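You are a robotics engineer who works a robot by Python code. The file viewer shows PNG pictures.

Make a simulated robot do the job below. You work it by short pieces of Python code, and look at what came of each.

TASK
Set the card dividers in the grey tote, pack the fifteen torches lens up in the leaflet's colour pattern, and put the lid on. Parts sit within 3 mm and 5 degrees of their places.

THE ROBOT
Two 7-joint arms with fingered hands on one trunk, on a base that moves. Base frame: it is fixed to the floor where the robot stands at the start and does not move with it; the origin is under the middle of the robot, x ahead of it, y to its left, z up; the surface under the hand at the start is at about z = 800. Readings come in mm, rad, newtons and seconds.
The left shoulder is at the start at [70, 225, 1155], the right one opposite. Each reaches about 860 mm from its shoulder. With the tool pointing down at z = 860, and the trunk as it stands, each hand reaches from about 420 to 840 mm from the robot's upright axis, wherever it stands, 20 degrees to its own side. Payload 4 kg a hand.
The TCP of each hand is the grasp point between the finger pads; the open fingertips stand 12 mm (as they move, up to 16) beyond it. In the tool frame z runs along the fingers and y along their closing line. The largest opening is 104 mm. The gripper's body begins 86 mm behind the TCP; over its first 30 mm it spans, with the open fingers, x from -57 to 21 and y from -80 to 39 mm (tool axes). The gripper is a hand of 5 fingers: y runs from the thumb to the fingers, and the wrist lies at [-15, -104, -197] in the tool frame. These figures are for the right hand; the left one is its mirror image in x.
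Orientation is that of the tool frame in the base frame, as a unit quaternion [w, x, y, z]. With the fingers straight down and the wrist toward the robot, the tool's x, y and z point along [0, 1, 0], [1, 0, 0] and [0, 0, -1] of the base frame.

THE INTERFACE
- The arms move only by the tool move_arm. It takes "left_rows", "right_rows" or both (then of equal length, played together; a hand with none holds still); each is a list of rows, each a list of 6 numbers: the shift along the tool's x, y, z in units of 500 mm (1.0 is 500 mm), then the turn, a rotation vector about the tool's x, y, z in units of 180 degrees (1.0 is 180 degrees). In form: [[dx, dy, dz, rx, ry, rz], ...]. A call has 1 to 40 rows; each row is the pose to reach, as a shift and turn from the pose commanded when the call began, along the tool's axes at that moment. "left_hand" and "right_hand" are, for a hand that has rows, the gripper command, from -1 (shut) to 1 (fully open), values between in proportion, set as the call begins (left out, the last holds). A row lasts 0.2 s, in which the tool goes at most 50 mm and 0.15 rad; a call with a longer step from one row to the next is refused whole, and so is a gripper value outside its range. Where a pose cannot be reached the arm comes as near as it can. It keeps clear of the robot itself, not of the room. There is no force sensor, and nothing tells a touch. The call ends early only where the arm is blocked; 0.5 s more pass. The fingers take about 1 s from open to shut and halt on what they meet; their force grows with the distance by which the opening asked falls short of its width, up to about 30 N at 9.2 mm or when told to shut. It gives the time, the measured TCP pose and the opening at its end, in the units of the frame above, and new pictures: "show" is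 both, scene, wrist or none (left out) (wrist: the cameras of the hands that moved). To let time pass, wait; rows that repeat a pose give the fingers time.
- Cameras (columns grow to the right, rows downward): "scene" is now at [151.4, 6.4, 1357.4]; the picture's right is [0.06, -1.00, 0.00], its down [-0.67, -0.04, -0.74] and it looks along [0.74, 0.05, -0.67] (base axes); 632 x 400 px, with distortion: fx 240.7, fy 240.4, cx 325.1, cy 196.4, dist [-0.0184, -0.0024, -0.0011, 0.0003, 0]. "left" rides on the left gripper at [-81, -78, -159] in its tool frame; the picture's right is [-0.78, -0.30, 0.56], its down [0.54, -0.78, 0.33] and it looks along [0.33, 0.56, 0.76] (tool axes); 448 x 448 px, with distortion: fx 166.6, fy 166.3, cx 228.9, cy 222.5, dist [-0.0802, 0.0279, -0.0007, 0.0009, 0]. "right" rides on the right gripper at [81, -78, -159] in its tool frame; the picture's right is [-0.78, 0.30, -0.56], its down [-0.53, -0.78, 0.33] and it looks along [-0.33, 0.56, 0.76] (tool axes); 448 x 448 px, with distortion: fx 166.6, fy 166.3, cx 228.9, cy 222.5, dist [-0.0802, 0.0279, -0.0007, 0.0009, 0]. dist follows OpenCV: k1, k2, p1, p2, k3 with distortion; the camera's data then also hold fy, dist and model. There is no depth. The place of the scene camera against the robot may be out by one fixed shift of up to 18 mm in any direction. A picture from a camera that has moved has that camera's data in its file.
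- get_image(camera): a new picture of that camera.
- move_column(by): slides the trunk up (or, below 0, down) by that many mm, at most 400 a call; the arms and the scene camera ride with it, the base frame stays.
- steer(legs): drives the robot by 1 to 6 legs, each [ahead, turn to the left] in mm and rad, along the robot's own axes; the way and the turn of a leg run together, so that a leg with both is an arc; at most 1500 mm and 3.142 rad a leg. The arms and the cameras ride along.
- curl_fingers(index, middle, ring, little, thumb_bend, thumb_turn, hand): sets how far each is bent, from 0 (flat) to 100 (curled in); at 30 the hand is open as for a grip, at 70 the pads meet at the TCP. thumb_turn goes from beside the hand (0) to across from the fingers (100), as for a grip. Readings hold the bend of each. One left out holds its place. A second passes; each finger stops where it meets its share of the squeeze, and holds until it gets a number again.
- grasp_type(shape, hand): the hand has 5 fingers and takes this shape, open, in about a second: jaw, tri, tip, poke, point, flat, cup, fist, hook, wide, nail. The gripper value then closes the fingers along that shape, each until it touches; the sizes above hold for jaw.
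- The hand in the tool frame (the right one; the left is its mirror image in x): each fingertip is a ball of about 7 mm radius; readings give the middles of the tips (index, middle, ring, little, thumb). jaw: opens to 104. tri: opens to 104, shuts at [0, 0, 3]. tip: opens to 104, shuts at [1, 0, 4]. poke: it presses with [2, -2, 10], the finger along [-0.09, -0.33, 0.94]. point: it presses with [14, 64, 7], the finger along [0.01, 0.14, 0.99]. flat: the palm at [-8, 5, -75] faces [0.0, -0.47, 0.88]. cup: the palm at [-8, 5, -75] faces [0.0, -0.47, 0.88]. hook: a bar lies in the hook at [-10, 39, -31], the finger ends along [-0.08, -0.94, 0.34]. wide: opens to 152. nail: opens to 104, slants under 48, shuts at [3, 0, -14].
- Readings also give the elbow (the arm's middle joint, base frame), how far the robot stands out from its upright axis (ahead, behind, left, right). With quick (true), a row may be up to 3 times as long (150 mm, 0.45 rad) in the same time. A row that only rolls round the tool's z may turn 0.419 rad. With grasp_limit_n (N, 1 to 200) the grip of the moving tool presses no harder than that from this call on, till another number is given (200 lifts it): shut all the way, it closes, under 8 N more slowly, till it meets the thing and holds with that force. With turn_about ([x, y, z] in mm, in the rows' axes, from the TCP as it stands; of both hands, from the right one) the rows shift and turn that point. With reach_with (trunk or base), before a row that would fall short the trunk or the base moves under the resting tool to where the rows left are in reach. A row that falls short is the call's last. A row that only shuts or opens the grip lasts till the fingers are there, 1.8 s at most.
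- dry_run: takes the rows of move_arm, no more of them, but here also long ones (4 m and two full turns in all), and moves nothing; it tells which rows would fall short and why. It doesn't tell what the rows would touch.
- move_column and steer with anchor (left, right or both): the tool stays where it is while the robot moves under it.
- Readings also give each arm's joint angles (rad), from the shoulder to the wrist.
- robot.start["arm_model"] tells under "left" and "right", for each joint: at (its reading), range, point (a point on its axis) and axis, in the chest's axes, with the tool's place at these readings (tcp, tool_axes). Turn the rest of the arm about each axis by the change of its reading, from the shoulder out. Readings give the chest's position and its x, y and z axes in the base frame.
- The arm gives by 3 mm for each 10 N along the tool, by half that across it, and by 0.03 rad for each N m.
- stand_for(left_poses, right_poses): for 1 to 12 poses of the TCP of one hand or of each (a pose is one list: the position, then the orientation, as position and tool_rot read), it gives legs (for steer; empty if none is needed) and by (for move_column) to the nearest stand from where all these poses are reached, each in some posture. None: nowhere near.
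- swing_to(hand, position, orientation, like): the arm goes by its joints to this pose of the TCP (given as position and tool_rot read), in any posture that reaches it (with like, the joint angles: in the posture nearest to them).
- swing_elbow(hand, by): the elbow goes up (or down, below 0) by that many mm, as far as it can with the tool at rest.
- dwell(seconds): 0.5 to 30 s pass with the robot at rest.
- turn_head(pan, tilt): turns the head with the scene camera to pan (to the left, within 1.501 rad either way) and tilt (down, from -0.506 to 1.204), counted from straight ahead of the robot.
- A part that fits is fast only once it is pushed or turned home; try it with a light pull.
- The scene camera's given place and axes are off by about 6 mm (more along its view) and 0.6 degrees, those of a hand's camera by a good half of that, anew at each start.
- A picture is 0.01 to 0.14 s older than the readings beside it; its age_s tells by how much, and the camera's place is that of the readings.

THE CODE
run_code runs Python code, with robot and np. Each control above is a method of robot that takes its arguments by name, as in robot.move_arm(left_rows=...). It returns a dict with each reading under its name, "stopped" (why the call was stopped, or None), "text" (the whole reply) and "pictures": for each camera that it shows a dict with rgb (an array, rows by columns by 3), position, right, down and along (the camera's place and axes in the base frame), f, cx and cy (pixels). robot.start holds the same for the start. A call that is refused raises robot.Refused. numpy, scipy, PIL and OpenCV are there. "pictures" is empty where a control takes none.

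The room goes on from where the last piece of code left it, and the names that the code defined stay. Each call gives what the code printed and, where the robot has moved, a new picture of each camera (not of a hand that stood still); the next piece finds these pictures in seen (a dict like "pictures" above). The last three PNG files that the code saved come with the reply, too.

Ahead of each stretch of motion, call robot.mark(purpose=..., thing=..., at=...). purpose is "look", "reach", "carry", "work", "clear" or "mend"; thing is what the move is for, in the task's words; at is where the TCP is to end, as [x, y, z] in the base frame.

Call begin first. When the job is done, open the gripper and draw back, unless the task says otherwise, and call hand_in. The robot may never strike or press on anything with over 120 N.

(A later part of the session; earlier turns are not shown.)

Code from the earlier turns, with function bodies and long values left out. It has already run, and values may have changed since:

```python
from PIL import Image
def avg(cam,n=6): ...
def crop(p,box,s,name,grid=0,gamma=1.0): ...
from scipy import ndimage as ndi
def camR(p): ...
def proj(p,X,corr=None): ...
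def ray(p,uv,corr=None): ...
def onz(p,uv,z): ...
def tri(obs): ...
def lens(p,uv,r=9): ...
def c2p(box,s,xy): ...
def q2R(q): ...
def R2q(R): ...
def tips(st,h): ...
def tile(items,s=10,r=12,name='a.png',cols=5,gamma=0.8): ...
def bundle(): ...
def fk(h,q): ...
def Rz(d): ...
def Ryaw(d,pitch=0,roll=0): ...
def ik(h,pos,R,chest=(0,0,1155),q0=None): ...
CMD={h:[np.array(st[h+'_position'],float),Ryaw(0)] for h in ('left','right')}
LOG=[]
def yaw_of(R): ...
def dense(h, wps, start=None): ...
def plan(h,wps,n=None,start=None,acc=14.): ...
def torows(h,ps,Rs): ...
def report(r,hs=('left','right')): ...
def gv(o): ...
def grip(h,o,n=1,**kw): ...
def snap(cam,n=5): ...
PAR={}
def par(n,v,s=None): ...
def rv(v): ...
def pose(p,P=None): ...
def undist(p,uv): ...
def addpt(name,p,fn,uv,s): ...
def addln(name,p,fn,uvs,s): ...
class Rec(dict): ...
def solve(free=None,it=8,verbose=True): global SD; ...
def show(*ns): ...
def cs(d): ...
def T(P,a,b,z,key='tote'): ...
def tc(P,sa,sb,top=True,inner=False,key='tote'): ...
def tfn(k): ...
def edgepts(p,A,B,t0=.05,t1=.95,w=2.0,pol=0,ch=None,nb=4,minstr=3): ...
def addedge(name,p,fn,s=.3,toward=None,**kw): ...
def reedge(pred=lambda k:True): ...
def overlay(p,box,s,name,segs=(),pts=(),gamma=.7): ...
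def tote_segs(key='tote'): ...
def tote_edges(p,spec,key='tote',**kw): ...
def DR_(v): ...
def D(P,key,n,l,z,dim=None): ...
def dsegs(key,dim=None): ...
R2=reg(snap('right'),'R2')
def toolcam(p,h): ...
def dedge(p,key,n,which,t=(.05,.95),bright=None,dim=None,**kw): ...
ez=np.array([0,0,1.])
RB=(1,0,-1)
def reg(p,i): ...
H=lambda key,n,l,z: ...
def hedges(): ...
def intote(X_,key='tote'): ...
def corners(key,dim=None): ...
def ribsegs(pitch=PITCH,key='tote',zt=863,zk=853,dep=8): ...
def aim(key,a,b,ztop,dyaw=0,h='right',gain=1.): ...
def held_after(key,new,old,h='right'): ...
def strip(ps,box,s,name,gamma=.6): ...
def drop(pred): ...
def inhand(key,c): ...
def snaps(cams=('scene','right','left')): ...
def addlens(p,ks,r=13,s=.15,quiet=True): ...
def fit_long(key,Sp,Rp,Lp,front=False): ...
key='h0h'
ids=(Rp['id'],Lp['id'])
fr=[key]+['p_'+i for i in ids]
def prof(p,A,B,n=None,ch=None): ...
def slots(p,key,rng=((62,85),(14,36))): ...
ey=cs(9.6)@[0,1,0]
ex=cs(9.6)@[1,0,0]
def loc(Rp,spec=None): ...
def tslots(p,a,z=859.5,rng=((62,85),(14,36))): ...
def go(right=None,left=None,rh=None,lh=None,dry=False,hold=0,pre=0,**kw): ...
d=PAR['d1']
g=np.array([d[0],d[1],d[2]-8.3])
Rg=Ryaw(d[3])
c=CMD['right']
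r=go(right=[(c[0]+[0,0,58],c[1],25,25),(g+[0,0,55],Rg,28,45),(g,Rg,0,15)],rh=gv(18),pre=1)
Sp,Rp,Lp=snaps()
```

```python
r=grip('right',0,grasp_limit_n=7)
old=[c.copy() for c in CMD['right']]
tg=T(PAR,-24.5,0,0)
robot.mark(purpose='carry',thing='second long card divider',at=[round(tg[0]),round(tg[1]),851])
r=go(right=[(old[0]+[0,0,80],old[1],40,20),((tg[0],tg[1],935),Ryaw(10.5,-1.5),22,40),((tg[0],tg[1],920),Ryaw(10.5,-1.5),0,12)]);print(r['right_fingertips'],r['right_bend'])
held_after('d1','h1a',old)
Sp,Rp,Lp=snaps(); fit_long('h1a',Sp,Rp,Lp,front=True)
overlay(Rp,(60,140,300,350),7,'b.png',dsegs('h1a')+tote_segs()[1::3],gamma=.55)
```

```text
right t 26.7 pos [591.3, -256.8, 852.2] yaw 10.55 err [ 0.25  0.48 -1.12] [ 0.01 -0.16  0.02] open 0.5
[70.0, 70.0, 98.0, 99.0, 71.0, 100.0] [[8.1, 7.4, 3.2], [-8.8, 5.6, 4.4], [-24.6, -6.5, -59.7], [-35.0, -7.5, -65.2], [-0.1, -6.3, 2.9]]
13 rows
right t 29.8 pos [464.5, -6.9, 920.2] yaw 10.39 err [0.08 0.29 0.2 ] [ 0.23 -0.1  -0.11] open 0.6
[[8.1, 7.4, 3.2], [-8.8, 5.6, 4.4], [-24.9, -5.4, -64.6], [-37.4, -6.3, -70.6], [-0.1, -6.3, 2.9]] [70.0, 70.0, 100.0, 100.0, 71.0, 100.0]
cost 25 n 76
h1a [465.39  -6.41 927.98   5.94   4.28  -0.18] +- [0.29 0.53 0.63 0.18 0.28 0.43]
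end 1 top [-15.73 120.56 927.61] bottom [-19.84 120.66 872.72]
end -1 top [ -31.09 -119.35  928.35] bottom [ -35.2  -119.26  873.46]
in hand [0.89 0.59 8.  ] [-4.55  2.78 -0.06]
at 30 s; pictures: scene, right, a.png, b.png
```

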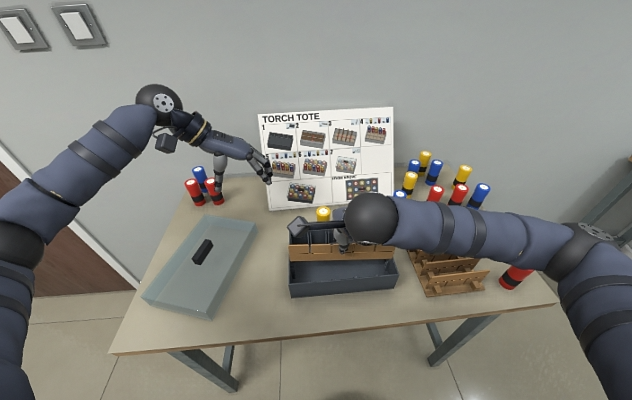

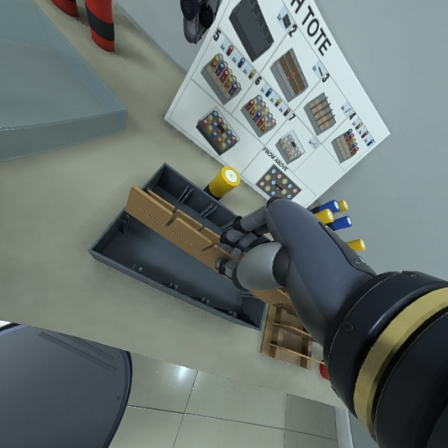

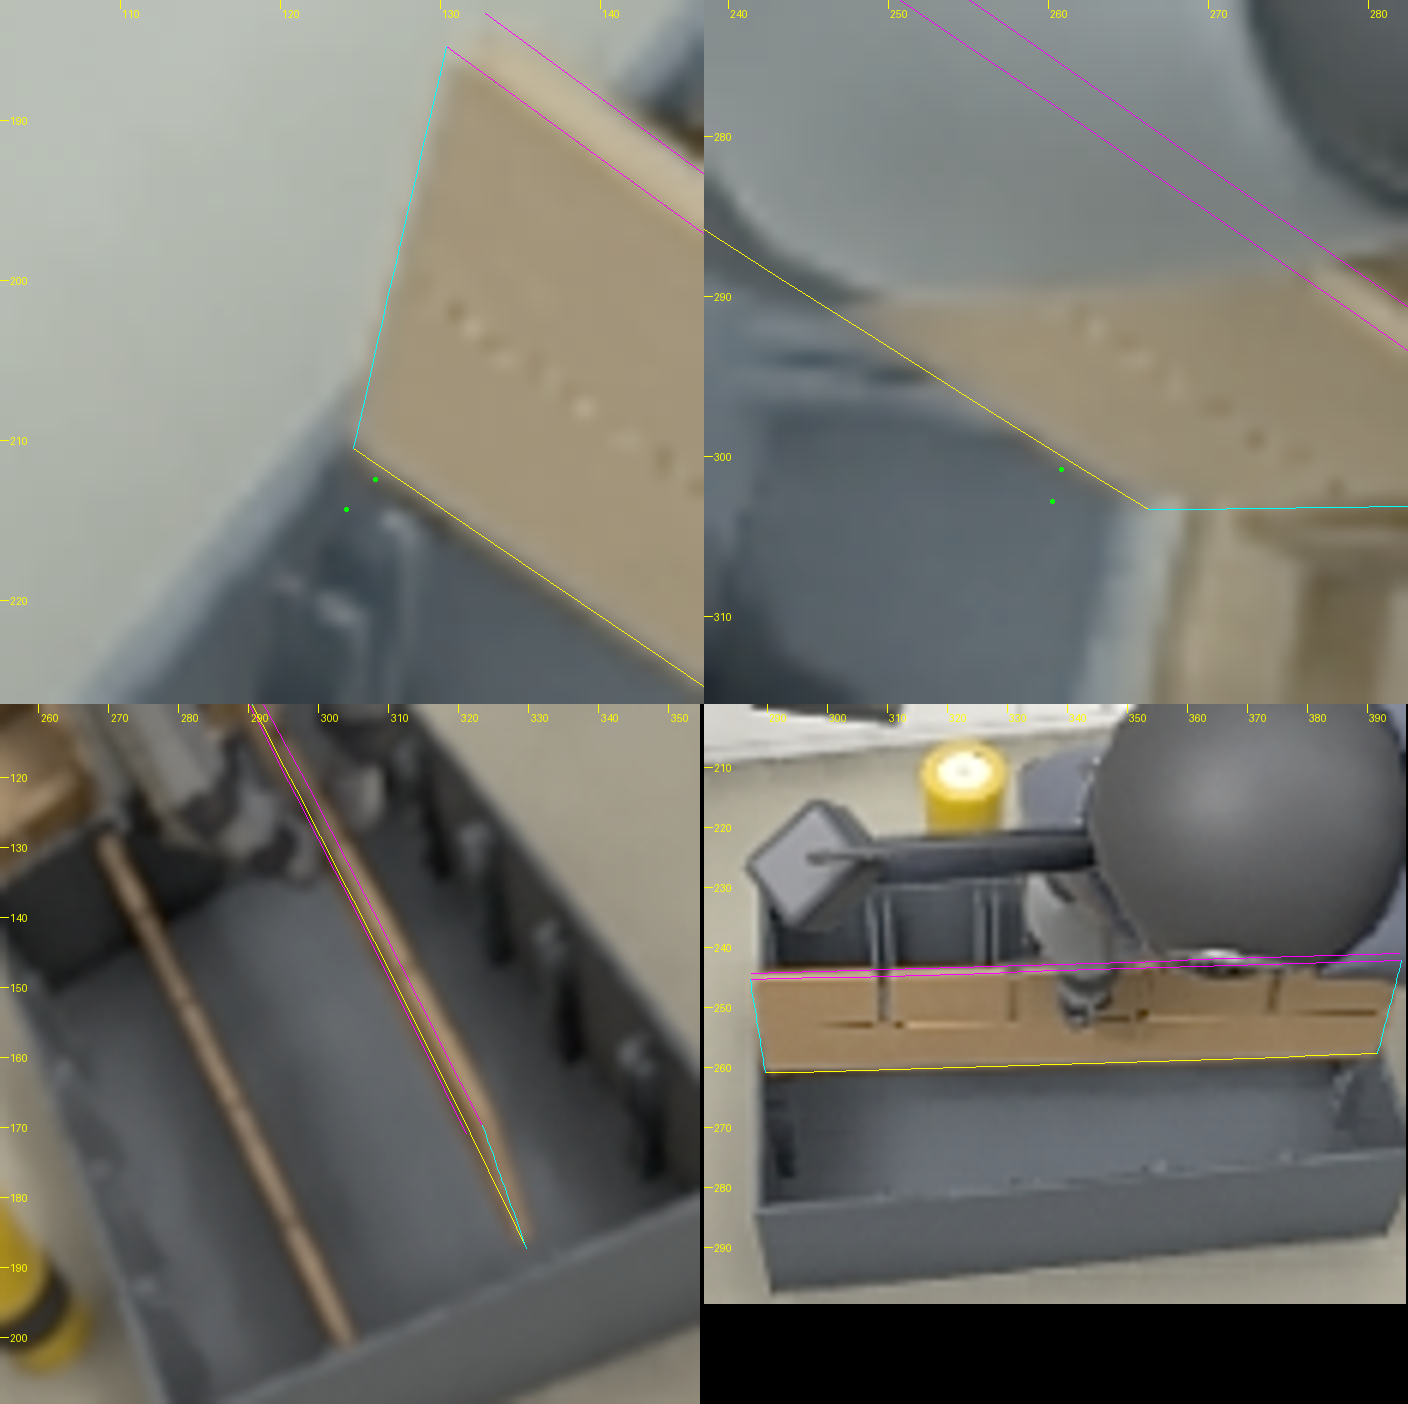

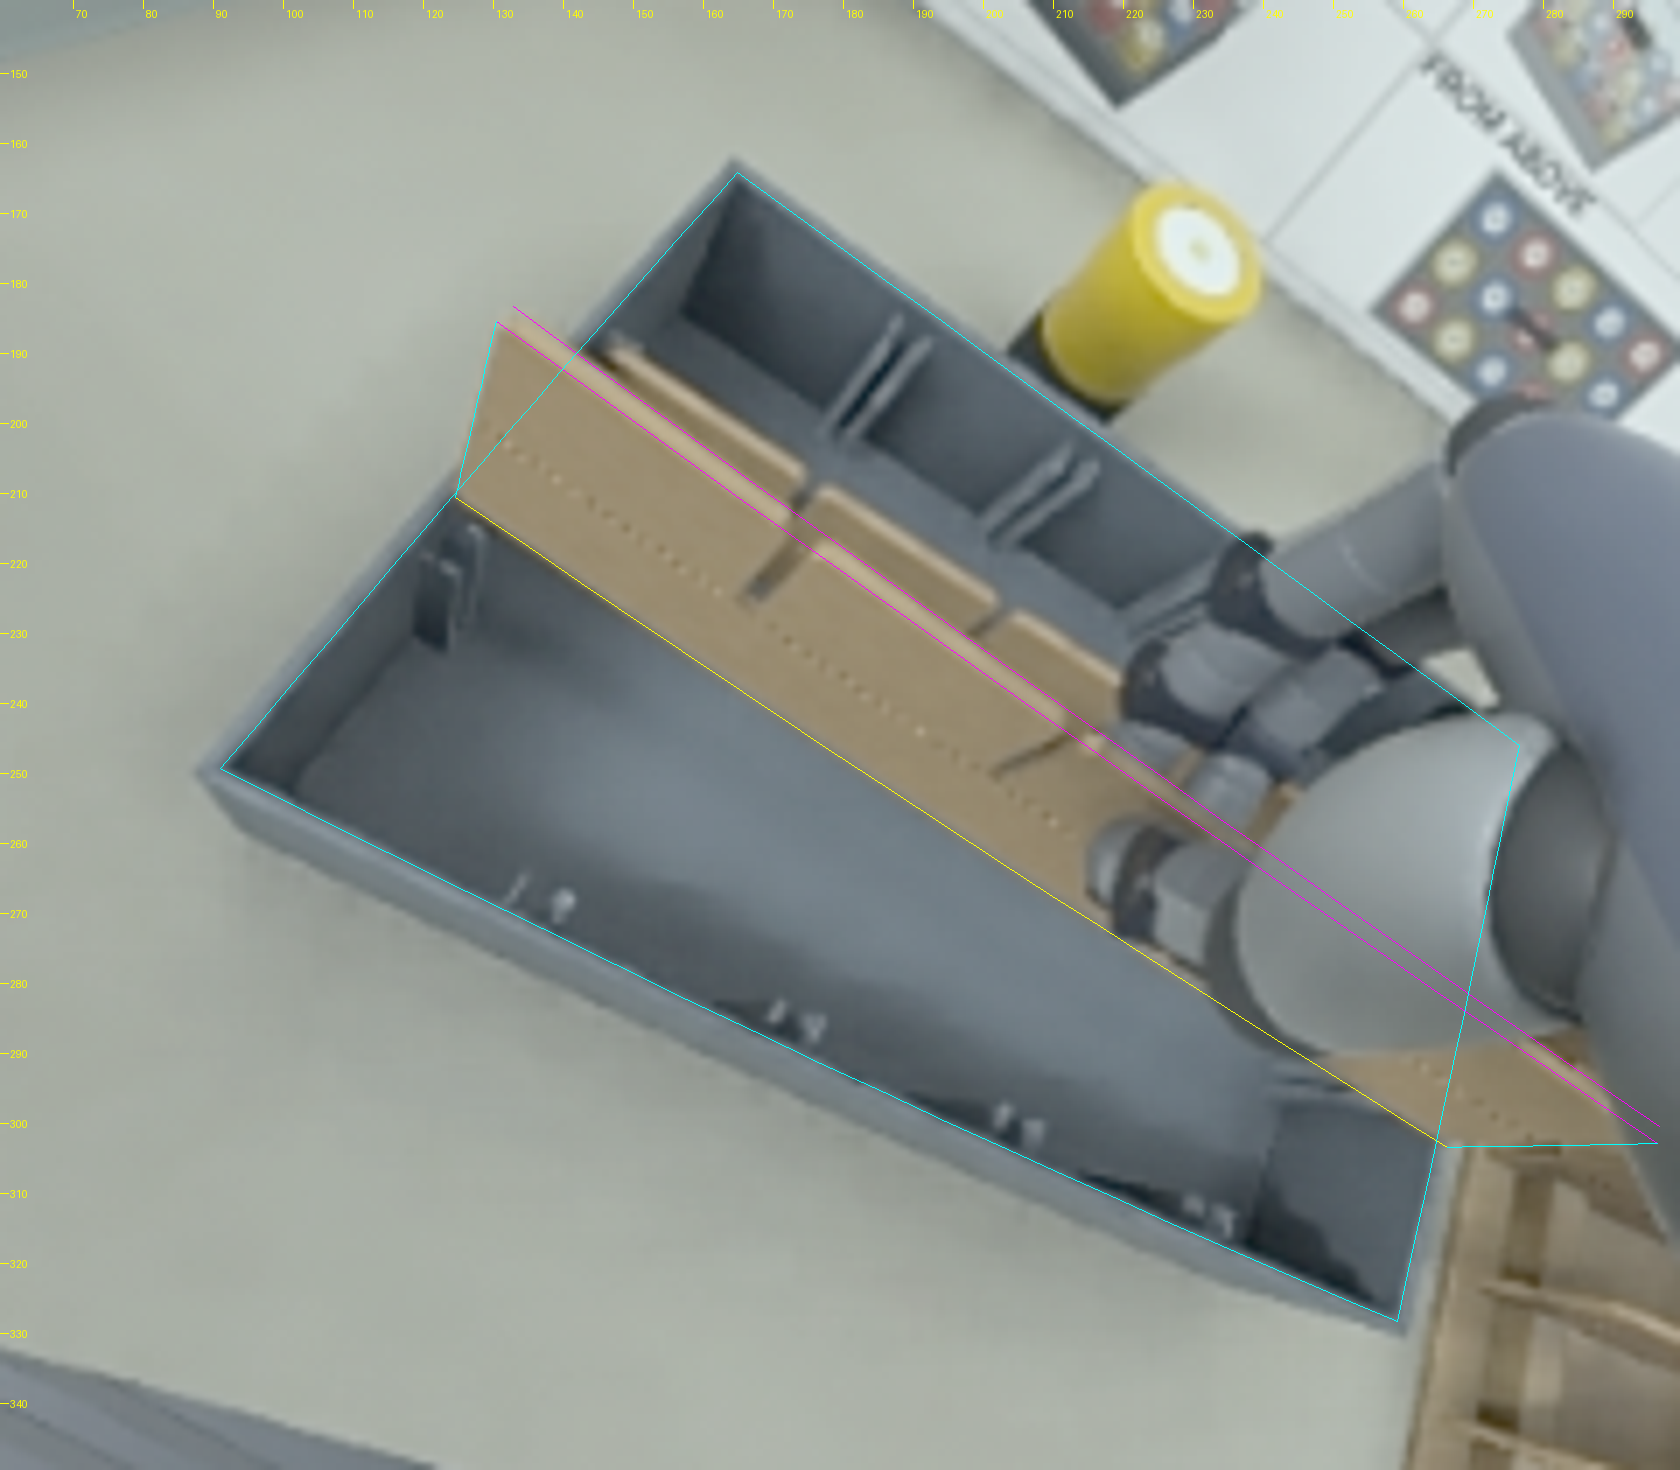

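```python
def fit_long(key,Sp,Rp,Lp,front=True):
    ids=(Sp['id'],Rp['id'],Lp['id']); fr=[key]+['p_'+i for i in ids]
    drop(lambda k:k[1].startswith(key))
    addlens(Rp,['Y1'],16);addlens(Lp,['Y1','R5','B5'],16);addlens(Sp,['Y4','B3','R4','R5','B5'],9)
    tote_edges(Rp,'Ft Fi');tote_edges(Rp,'Lt Li',t0=.78,nb=2);tote_edges(Rp,'Bt Bi',t1=.4,nb=2);tote_edges(Rp,'Ri',t0=.8,nb=2)
    tote_edges(Sp,'Fb');tote_edges(Sp,'Lt Rt',t0=.75,nb=2);tote_edges(Lp,'Ft Lb')
    solve(verbose=False,it=3,free=fr)
    for w in (8,4,2):
        dedge(Rp,key,1,'t',(.03,.1),-ex,ch=RB,w=min(w,3),minstr=5,nb=1);dedge(Rp,key,-1,'b',(.02,.6),ez,ch=RB,w=w,minstr=5);dedge(Rp,key,-1,'b',(.86,.97),ez,ch=RB,nb=2,w=w,minstr=5);dedge(Rp,key,-1,'L',(.15,.85),-ey,ch=RB,nb=2,w=w)
        dedge(Sp,key,-1,'b',(.02,.9),ez,ch=RB,s=.5,w=max(w/2,2));dedge(Lp,key,1,'b',(.05,.5),-ex,ch=RB,nb=2,s=.6,w=w);dedge(Lp,key,-1,'t',(.02,.35),ex,ch=RB,s=.6,nb=2,w=w)
        if w==2:
            dedge(Rp,key,-1,'t',(.02,.36),ex,w=1.3);dedge(Sp,key,-1,'L',(.1,.9),-ey,ch=RB,s=.5,nb=2);dedge(Sp,key,-1,'R',(.4,.9),ey,ch=RB,s=.5,nb=2)
            addedge(key+'tip',Lp,lambda P:(D(P,key,3,1,0,'Ld'),D(P,key,-3,1,0,'Ld')),s=.8,toward=-ey,t0=.4,t1=.6,nb=1,w=2)
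        solve(verbose=w==2,it=4,free=fr)
    show(key);corners(key,'Ld');print('in hand',*inhand(key,CMD['right']),'slots',np.array(slots(Rp,key)).tolist())
    f=lambda l,n,z:(lambda q:q+(z-q[2])*ez)(D(PAR,key,n,l,-1,'Ld'))
    pts=[f(l,n,860) for l in (1,-1) for n in (1,-1)]
    o=Image.new('RGB',(1408,1404))
    for i,l in enumerate((1,-1)):
        u=proj(Rp,f(l,0,860)).round().astype(int); o.paste(overlay(Rp,(u[0]-22,u[1]-30,u[0]+22,u[1]+14),16,None,dsegs(key,'Ld'),pts,gamma=.5),(704*i,0))
    o.paste(overlay(Lp,(265,100,365,200),7,None,dsegs(key,'Ld')),(0,704));o.paste(overlay(Sp,(283,200,400,300),6,None,dsegs(key,'Ld')),(704,704)); o.save('a.png')
fit_long('h1a',Sp,Rp,Lp)
old=[c.copy() for c in CMD['right']]
p1,Rg=aim('h1a',-24.5,0,869.5+55);p2,_=aim('h1a',-24.5,0,864+55)
r=go(right=[(p1,Rg,1,12),(p2,Rg,0,6)]); print(r['right_fingertips'])
held_after('h1a','h1b',old)
Sp,Rp,Lp=snaps(); fit_long('h1b',Sp,Rp,Lp)
```

```text
cost 31 n 75
  big ('R14', 'teFt') [0.24 0.93]
  big ('R14', 'teBi') [-1.55  0.37]
h1a [464.45  -7.78 929.6    6.43   3.83   0.84] +- [0.44 0.44 0.93 0.26 0.29 0.56]
end 1 top [-17.77 119.41 931.36] bottom [-21.39 120.42 876.45]
end -1 top [ -31.38 -120.58  927.83] bottom [ -35.   -119.57  872.92]
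in hand [-0.33 -0.59  9.59] [-4.07  2.33  0.95] slots [[71.3, 76.9, 73.4], [23.3, 20.5, 21.2]]
4 rows
right t 31.0 pos [466.1, -5.5, 909.5] yaw 13.66 err [1.08 1.13 0.08] [ 0.18  0.13 -0.05] open 0.2
[[9.3, 7.2, 3.9], [-8.9, 5.6, 4.9], [-25.0, -3.9, -65.8], [-37.4, -6.3, -70.6], [0.5, -7.8, 3.0]]
cost 33 n 76
  big ('R15', 'teBt') [-0.08 -1.47]
  big ('R15', 'teBi') [-1.41  0.46]
h1b [465.34  -6.28 919.55   8.06   0.69   0.51] +- [0.52 0.52 0.98 0.32 0.3  0.68]
end 1 top [-20.17 120.9  920.62] bottom [-20.82 121.41 865.58]
end -1 top [ -26.71 -119.41  918.49] bottom [ -27.36 -118.9   863.45]
in hand [ 0.79  0.07 10.11] [-5.61  3.05  1.4 ] slots [[73.9, 77.3, 76.3], [23.7, 28.7, 26.9]]
at 31 s; pictures: scene, right, a.png
```

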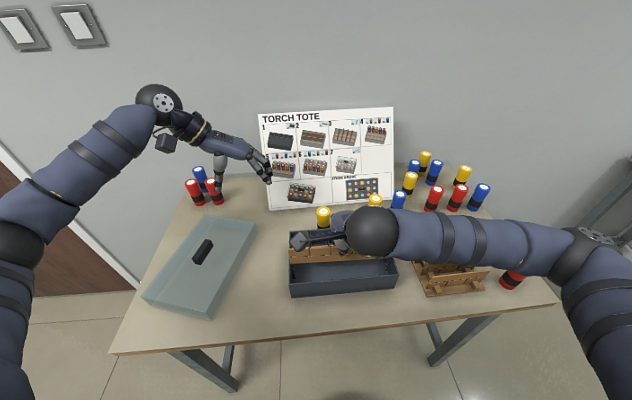

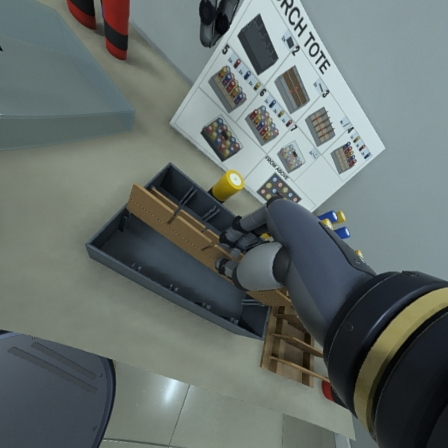

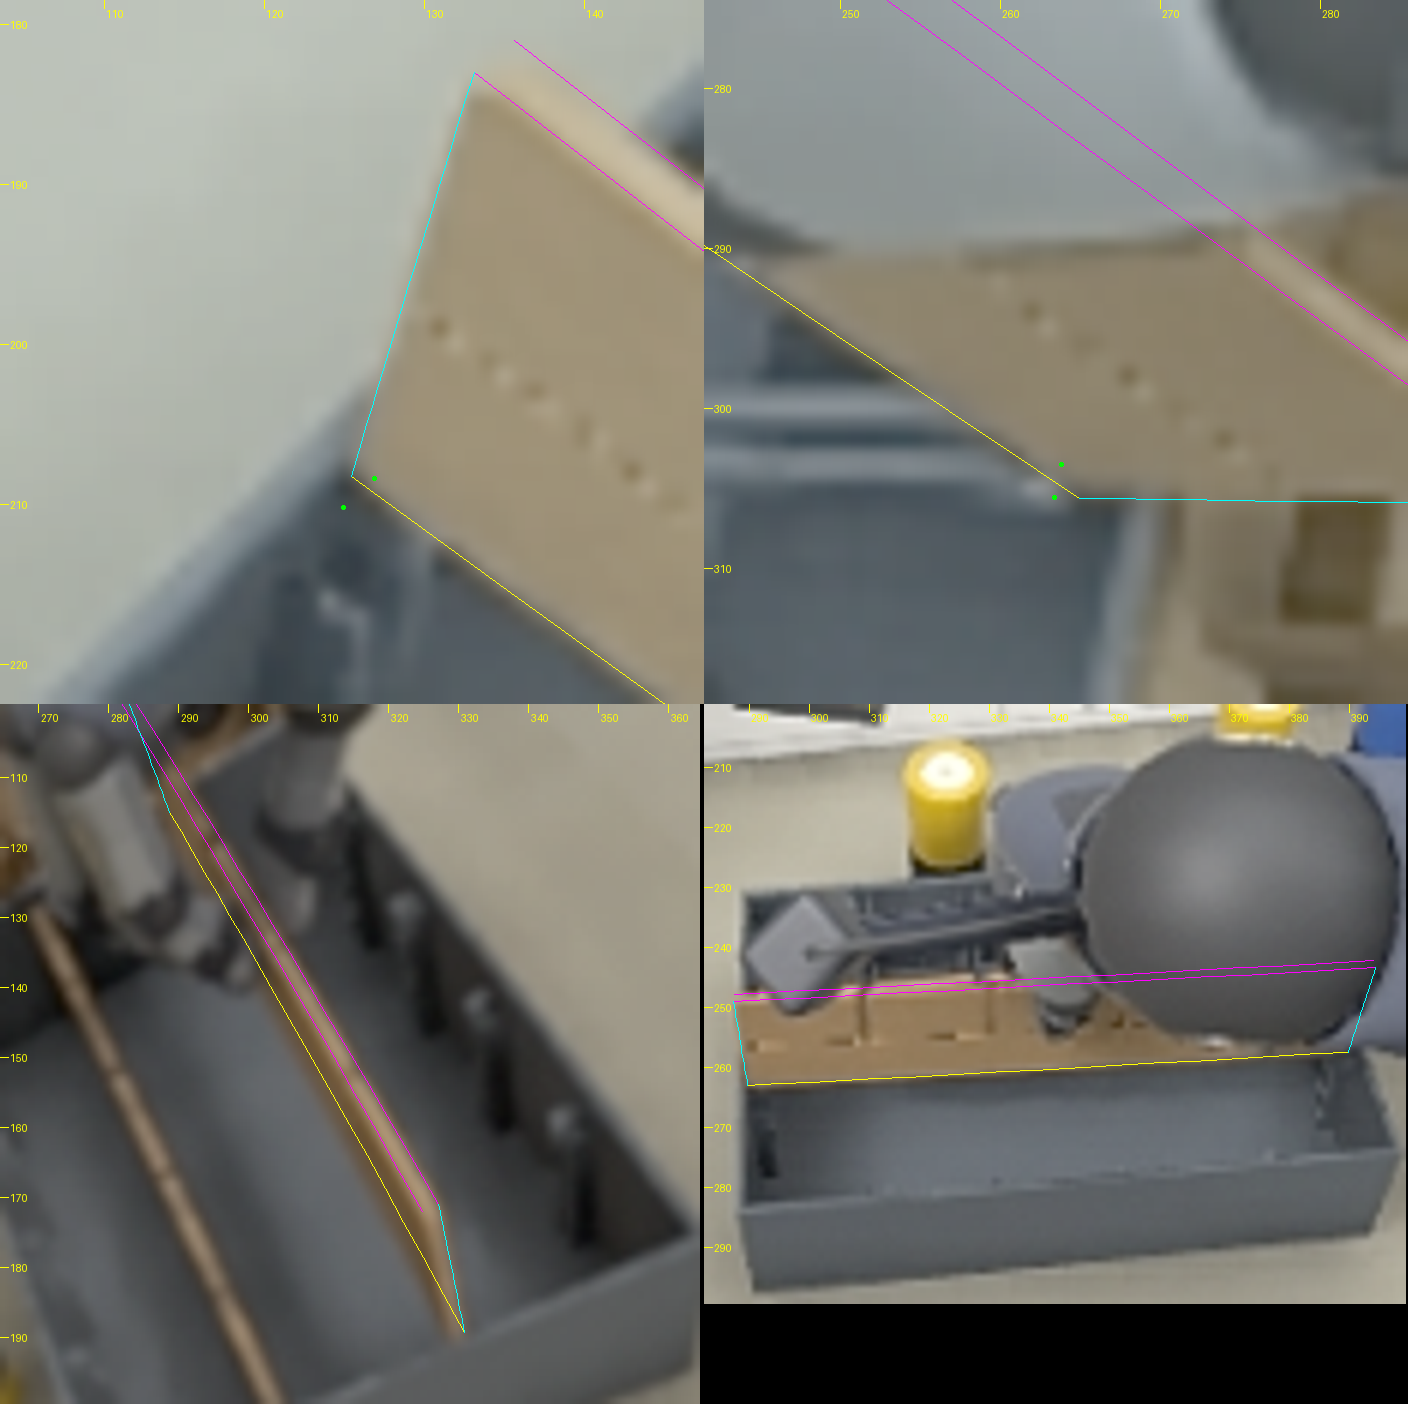

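```python
old=[c.copy() for c in CMD['right']]
v=PAR['h1b']; v[5]*=.5; v[4]*=.7
p2,Rg=aim('h1b',-24.5,-.3,863.5+55)
r=go(right=[(p2,Rg,0,8)]); print(r['right_fingertips'])
held_after('h1b','h1c',old)
Sp,Rp,Lp=snaps(); fit_long('h1c',Sp,Rp,Lp)
```

```text
2 rows
right t 31.8 pos [463.7, -5.7, 907.8] yaw 15.30 err [-0.55  2.18 -0.57] [0.21 0.15 0.02] open 0.2
[[9.3, 7.2, 3.9], [-8.9, 5.6, 4.9], [-25.0, -3.9, -65.8], [-37.4, -6.3, -70.6], [0.5, -7.8, 3.0]]
cost 31 n 76
  big ('R16', 'teFt') [-0.13  0.05  0.04  1.03]
  big ('R16', 'teBt') [-0.01 -1.09]
  big ('R16', 'teBi') [-1.4   0.48]
h1c [463.94  -7.7  918.52   9.56   0.15   0.18] +- [0.53 0.5  0.97 0.32 0.29 0.67]
end 1 top [-24.94 119.78 918.91] bottom [-25.08 119.95 863.87]
end -1 top [ -25.19 -120.63  918.14] bottom [ -25.33 -120.45  863.09]
in hand [ 0.22  0.   10.16] [-5.67  2.99  1.32] slots [[71.7, 77.3, 74.1], [23.7, 28.7, 25.8]]
at 32 s; pictures: scene, a.png
```

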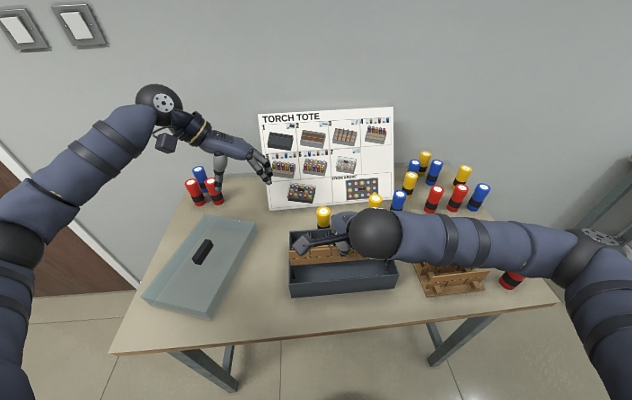

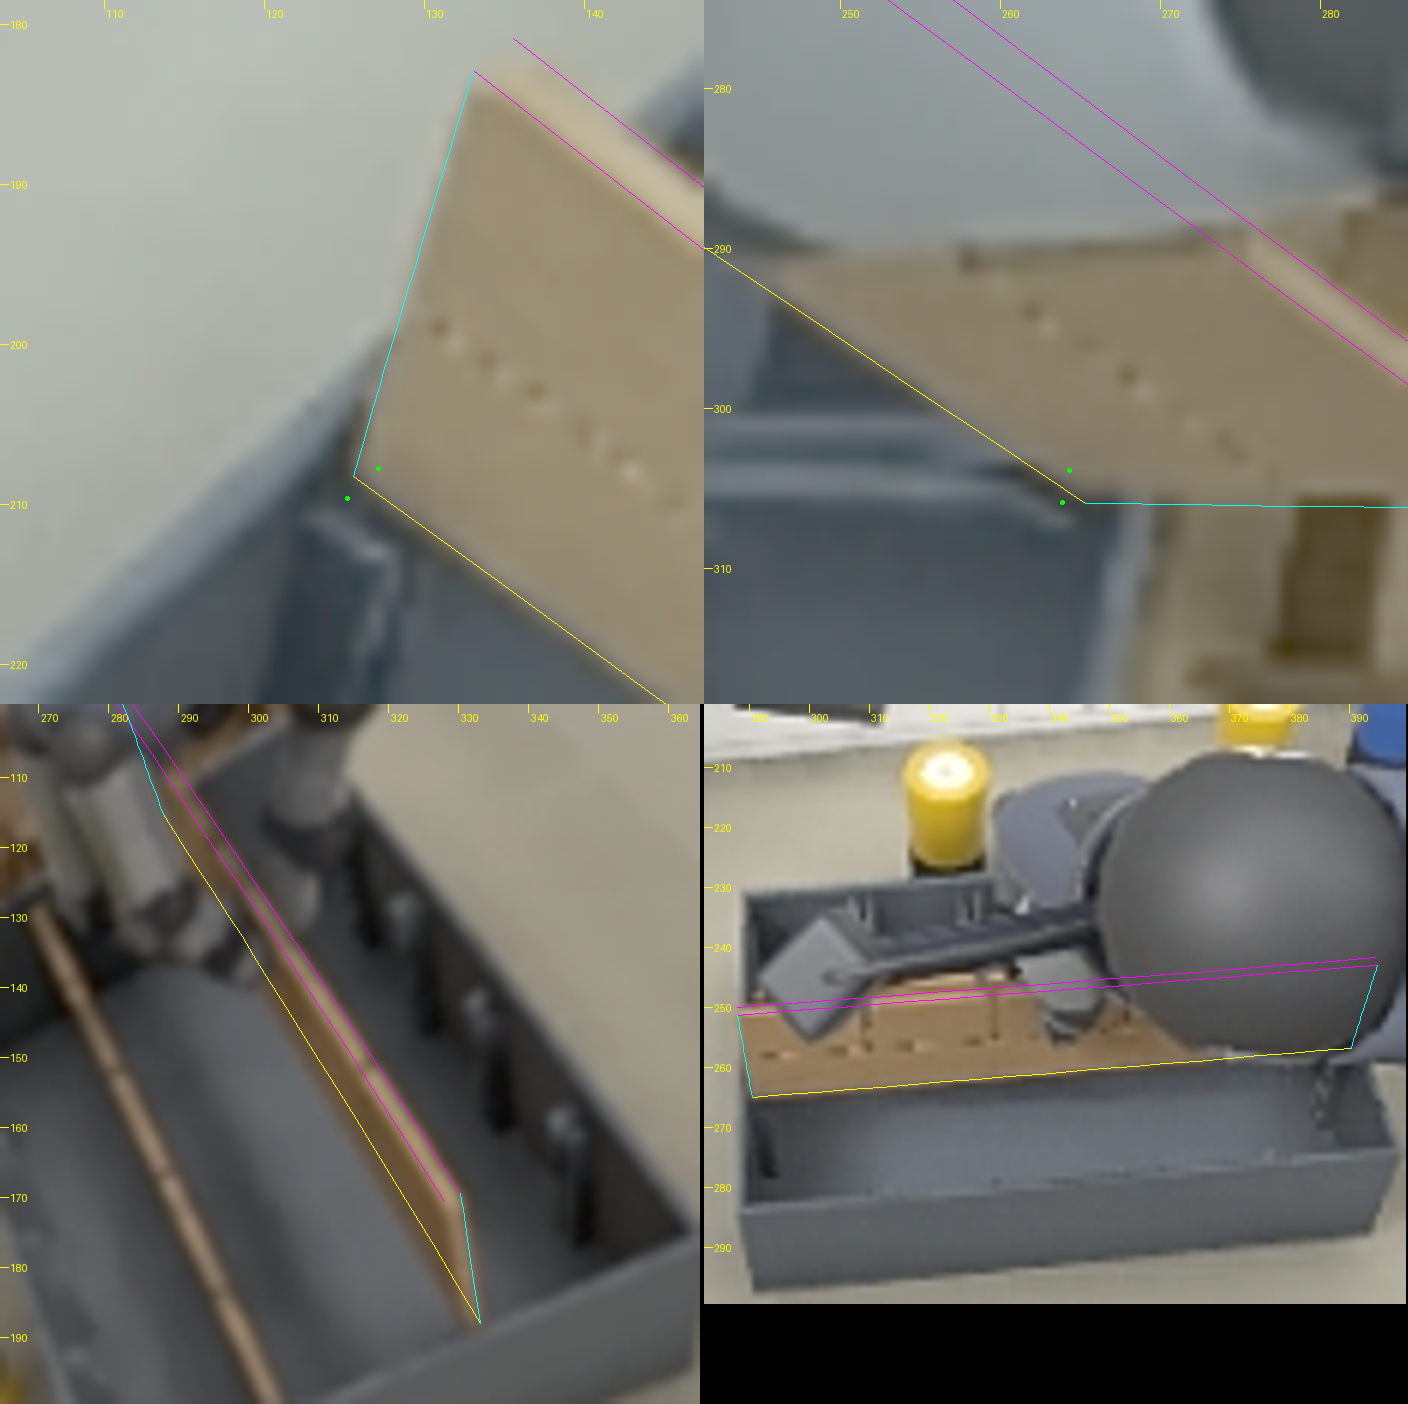

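```python
old=[c.copy() for c in CMD['right']]
r=go(right=[(old[0]+.5*ex-.2*ey+[0,0,-3],old[1],1,6),(old[0]+.6*ex-.3*ey+[0,0,-30],old[1],0,10)]); print(r['right_fingertips'])
held_after('h1c','h1d',old)
Sp,Rp,Lp=snaps(); fit_long('h1d',Sp,Rp,Lp); print(tslots(Rp,24.6,859))
overlay(Rp,(60,140,300,350),7,'b.png',[(T(PAR,-70,b,859.5),T(PAR,70,b,859.5)) for b in (73.6,24.5)],gamma=.55)
```

```text
4 rows
right t 33.0 pos [466.2, -7.8, 878.8] yaw 15.23 err [1.3  0.27 0.43] [ 0.37  0.17 -0.04] open 0.2
[[9.3, 7.2, 3.9], [-8.9, 5.6, 4.9], [-25.0, -3.9, -65.8], [-37.4, -6.3, -70.6], [0.5, -7.8, 3.0]]
cost 33 n 71
  big ('R17', 'teBi') [-1.47  0.55]
h1d [464.71  -7.65 889.21   9.38   0.44  -0.31] +- [0.69 0.47 1.35 0.41 0.3  0.88]
end 1 top [-23.79 119.7  888.55] bottom [-24.22 119.4  833.51]
end -1 top [ -24.79 -120.7   889.87] bottom [ -25.21 -121.    834.83]
in hand [ 0.45  0.19 10.84] [-5.85  3.29  0.82] slots [[71.1, 76.7, 73.4], [23.3, 28.1, 25.2]]
[[71.8, 75.2, 73.5], [22.8, 28.3, 25.5]]
at 33 s; pictures: scene, right, a.png, b.png
```

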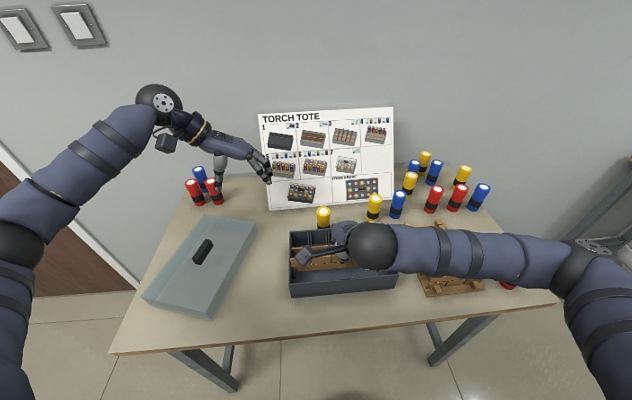

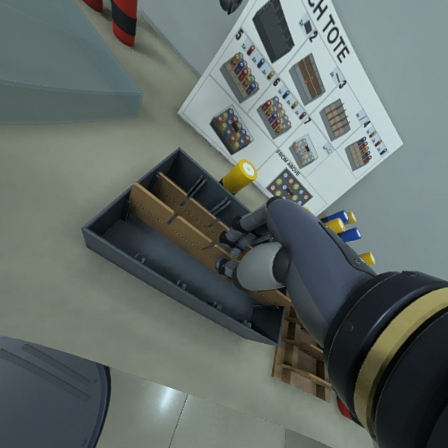

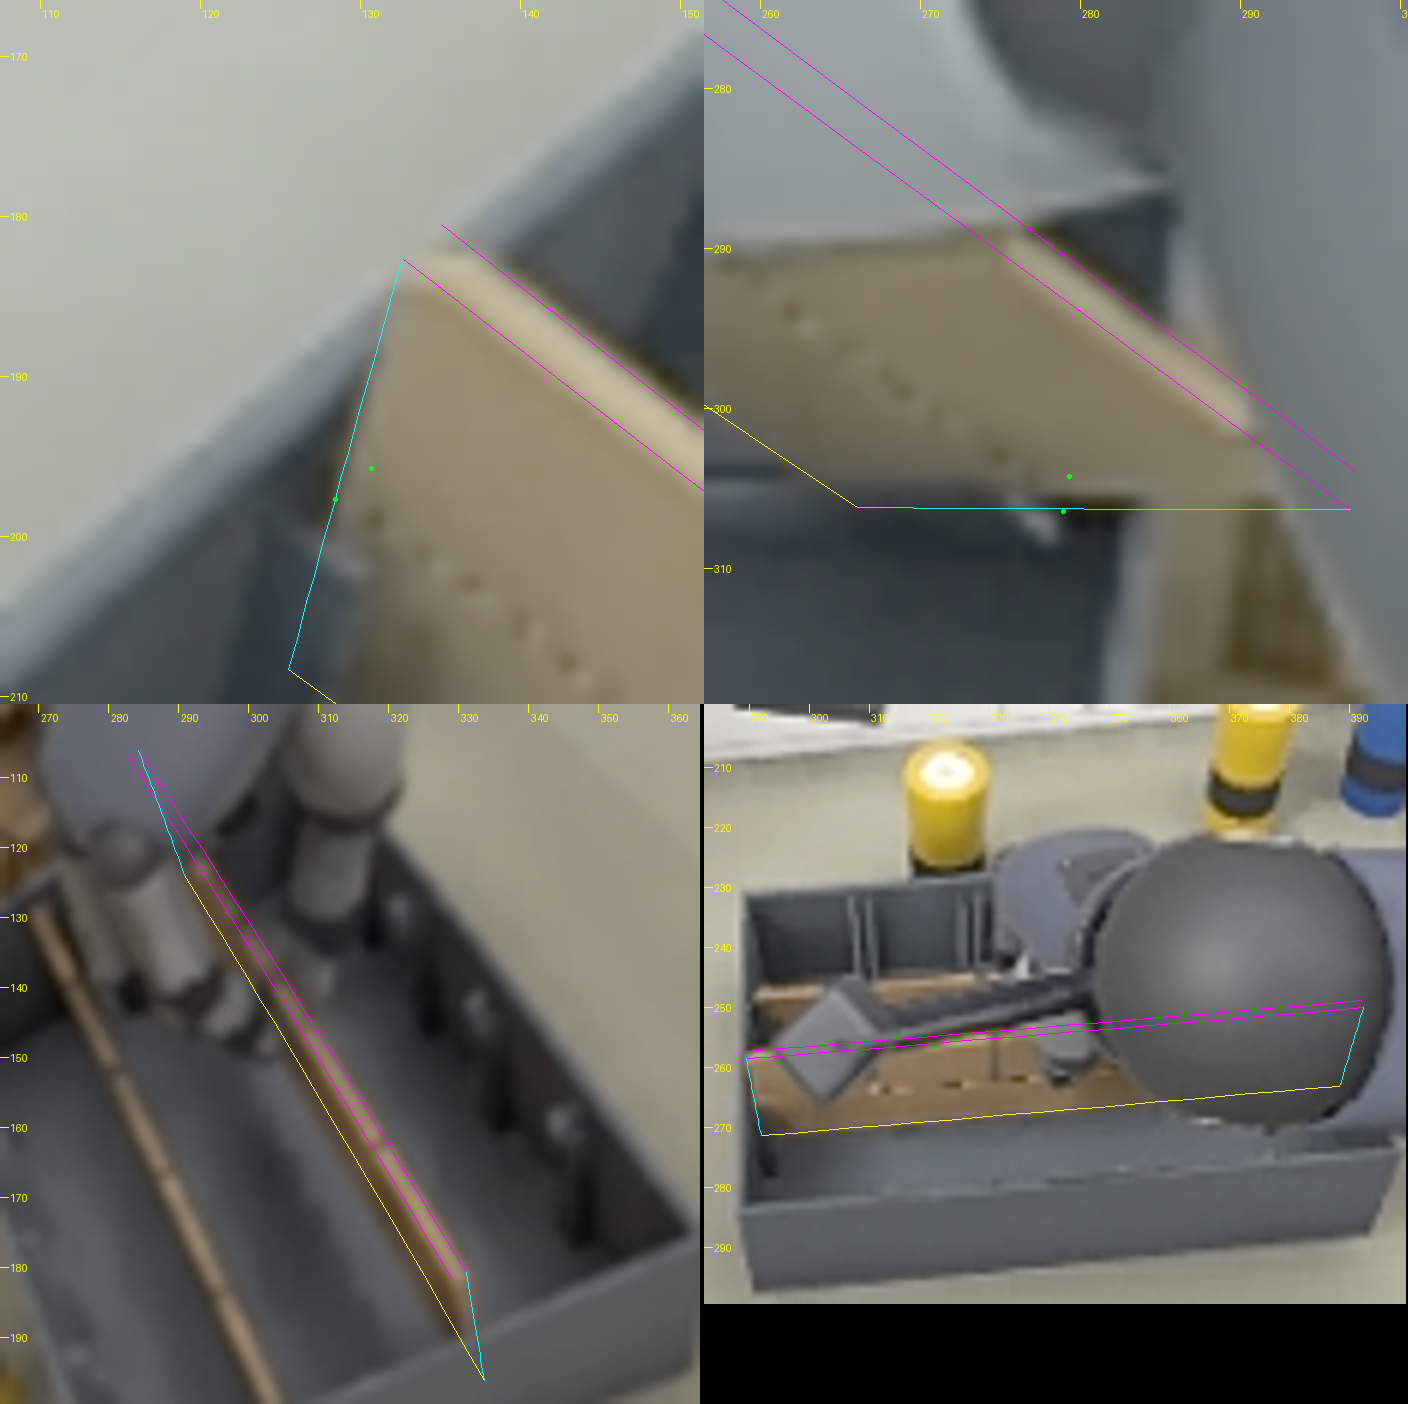

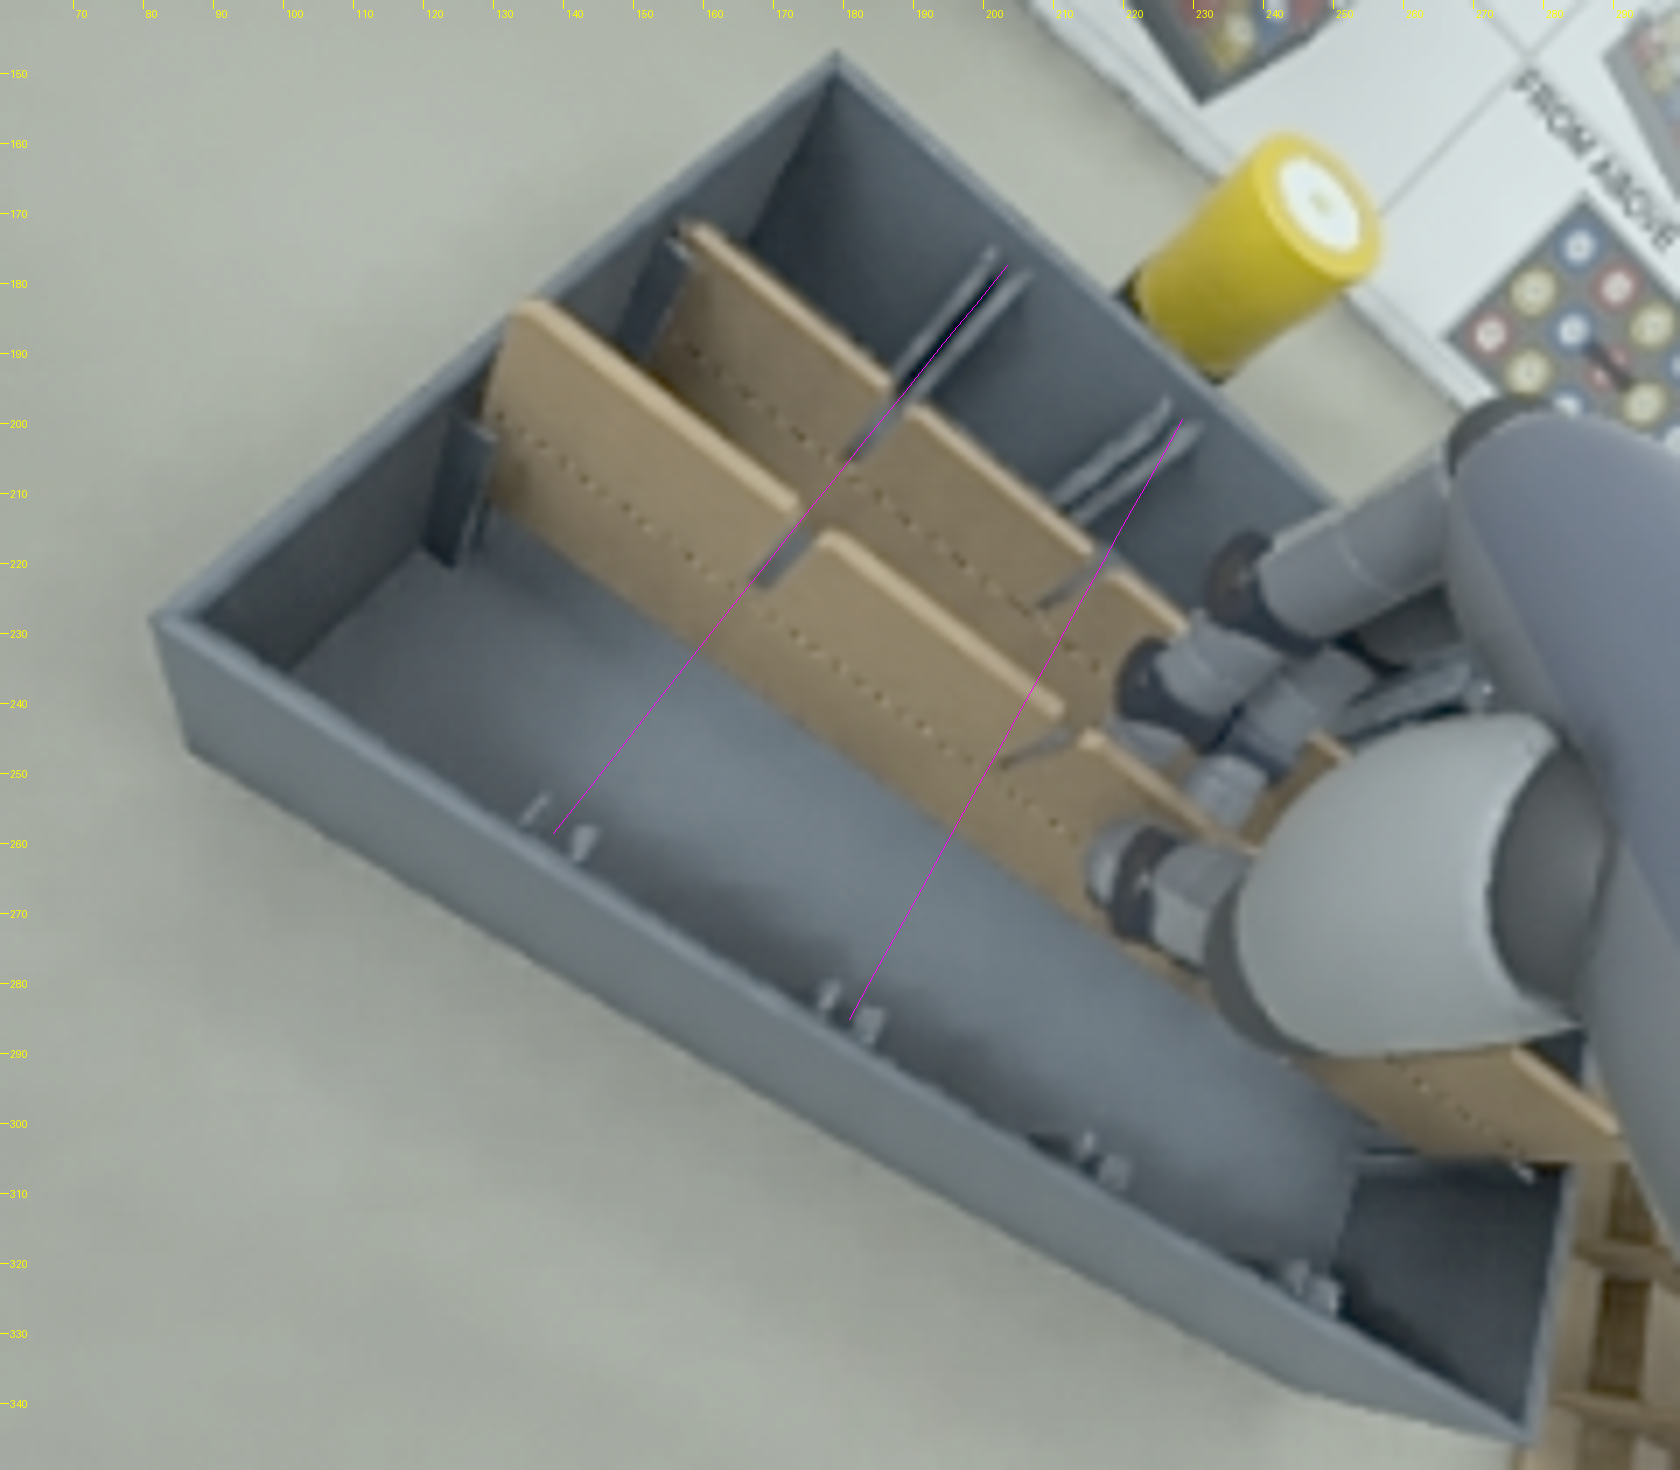

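```python
old=[c.copy() for c in CMD['right']]
r=go(right=[(old[0]+[0,0,-29.8],old[1],0,12)]); print(r['right_fingertips'])
Rp,=snaps(('right',))
def loc(Rp):
    tote_edges(Rp,'Ft Fi Lt Li');tote_edges(Rp,'Bt',t1=.35,nb=2);tote_edges(Rp,'Ri',t0=.8,nb=2);addlens(Rp,['Y1'],16);solve(verbose=False,it=3,free=['p_'+Rp['id']])
loc(Rp); print(tslots(Rp,24.6,859),tslots(Rp,-24.6,859))
overlay(Rp,(60,120,300,330),7,'b.png',[(T(PAR,-70,b,859.),T(PAR,70,b,859.)) for b in (73.6,24.5)]+[(T(PAR,a,-120,859.),T(PAR,a,120,859.),(0,255,0)) for a in (24.5,-24.5)],gamma=.55)
```

```text
4 rows
right t 34.2 pos [465.6, -6.4, 849.9] yaw 15.30 err [0.7  1.67 1.33] [0.39 0.02 0.03] open 0.2
[[9.3, 7.2, 3.9], [-8.9, 5.6, 4.9], [-25.0, -3.9, -65.8], [-37.4, -6.3, -70.6], [0.5, -7.8, 3.0]]
[[71.2, 75.0, 73.1], [22.8, 14.6, 18.7]] [[71.2, 74.4, 72.8], [22.8, 26.8, 24.8]]
at 34 s; pictures: scene, right, b.png
```

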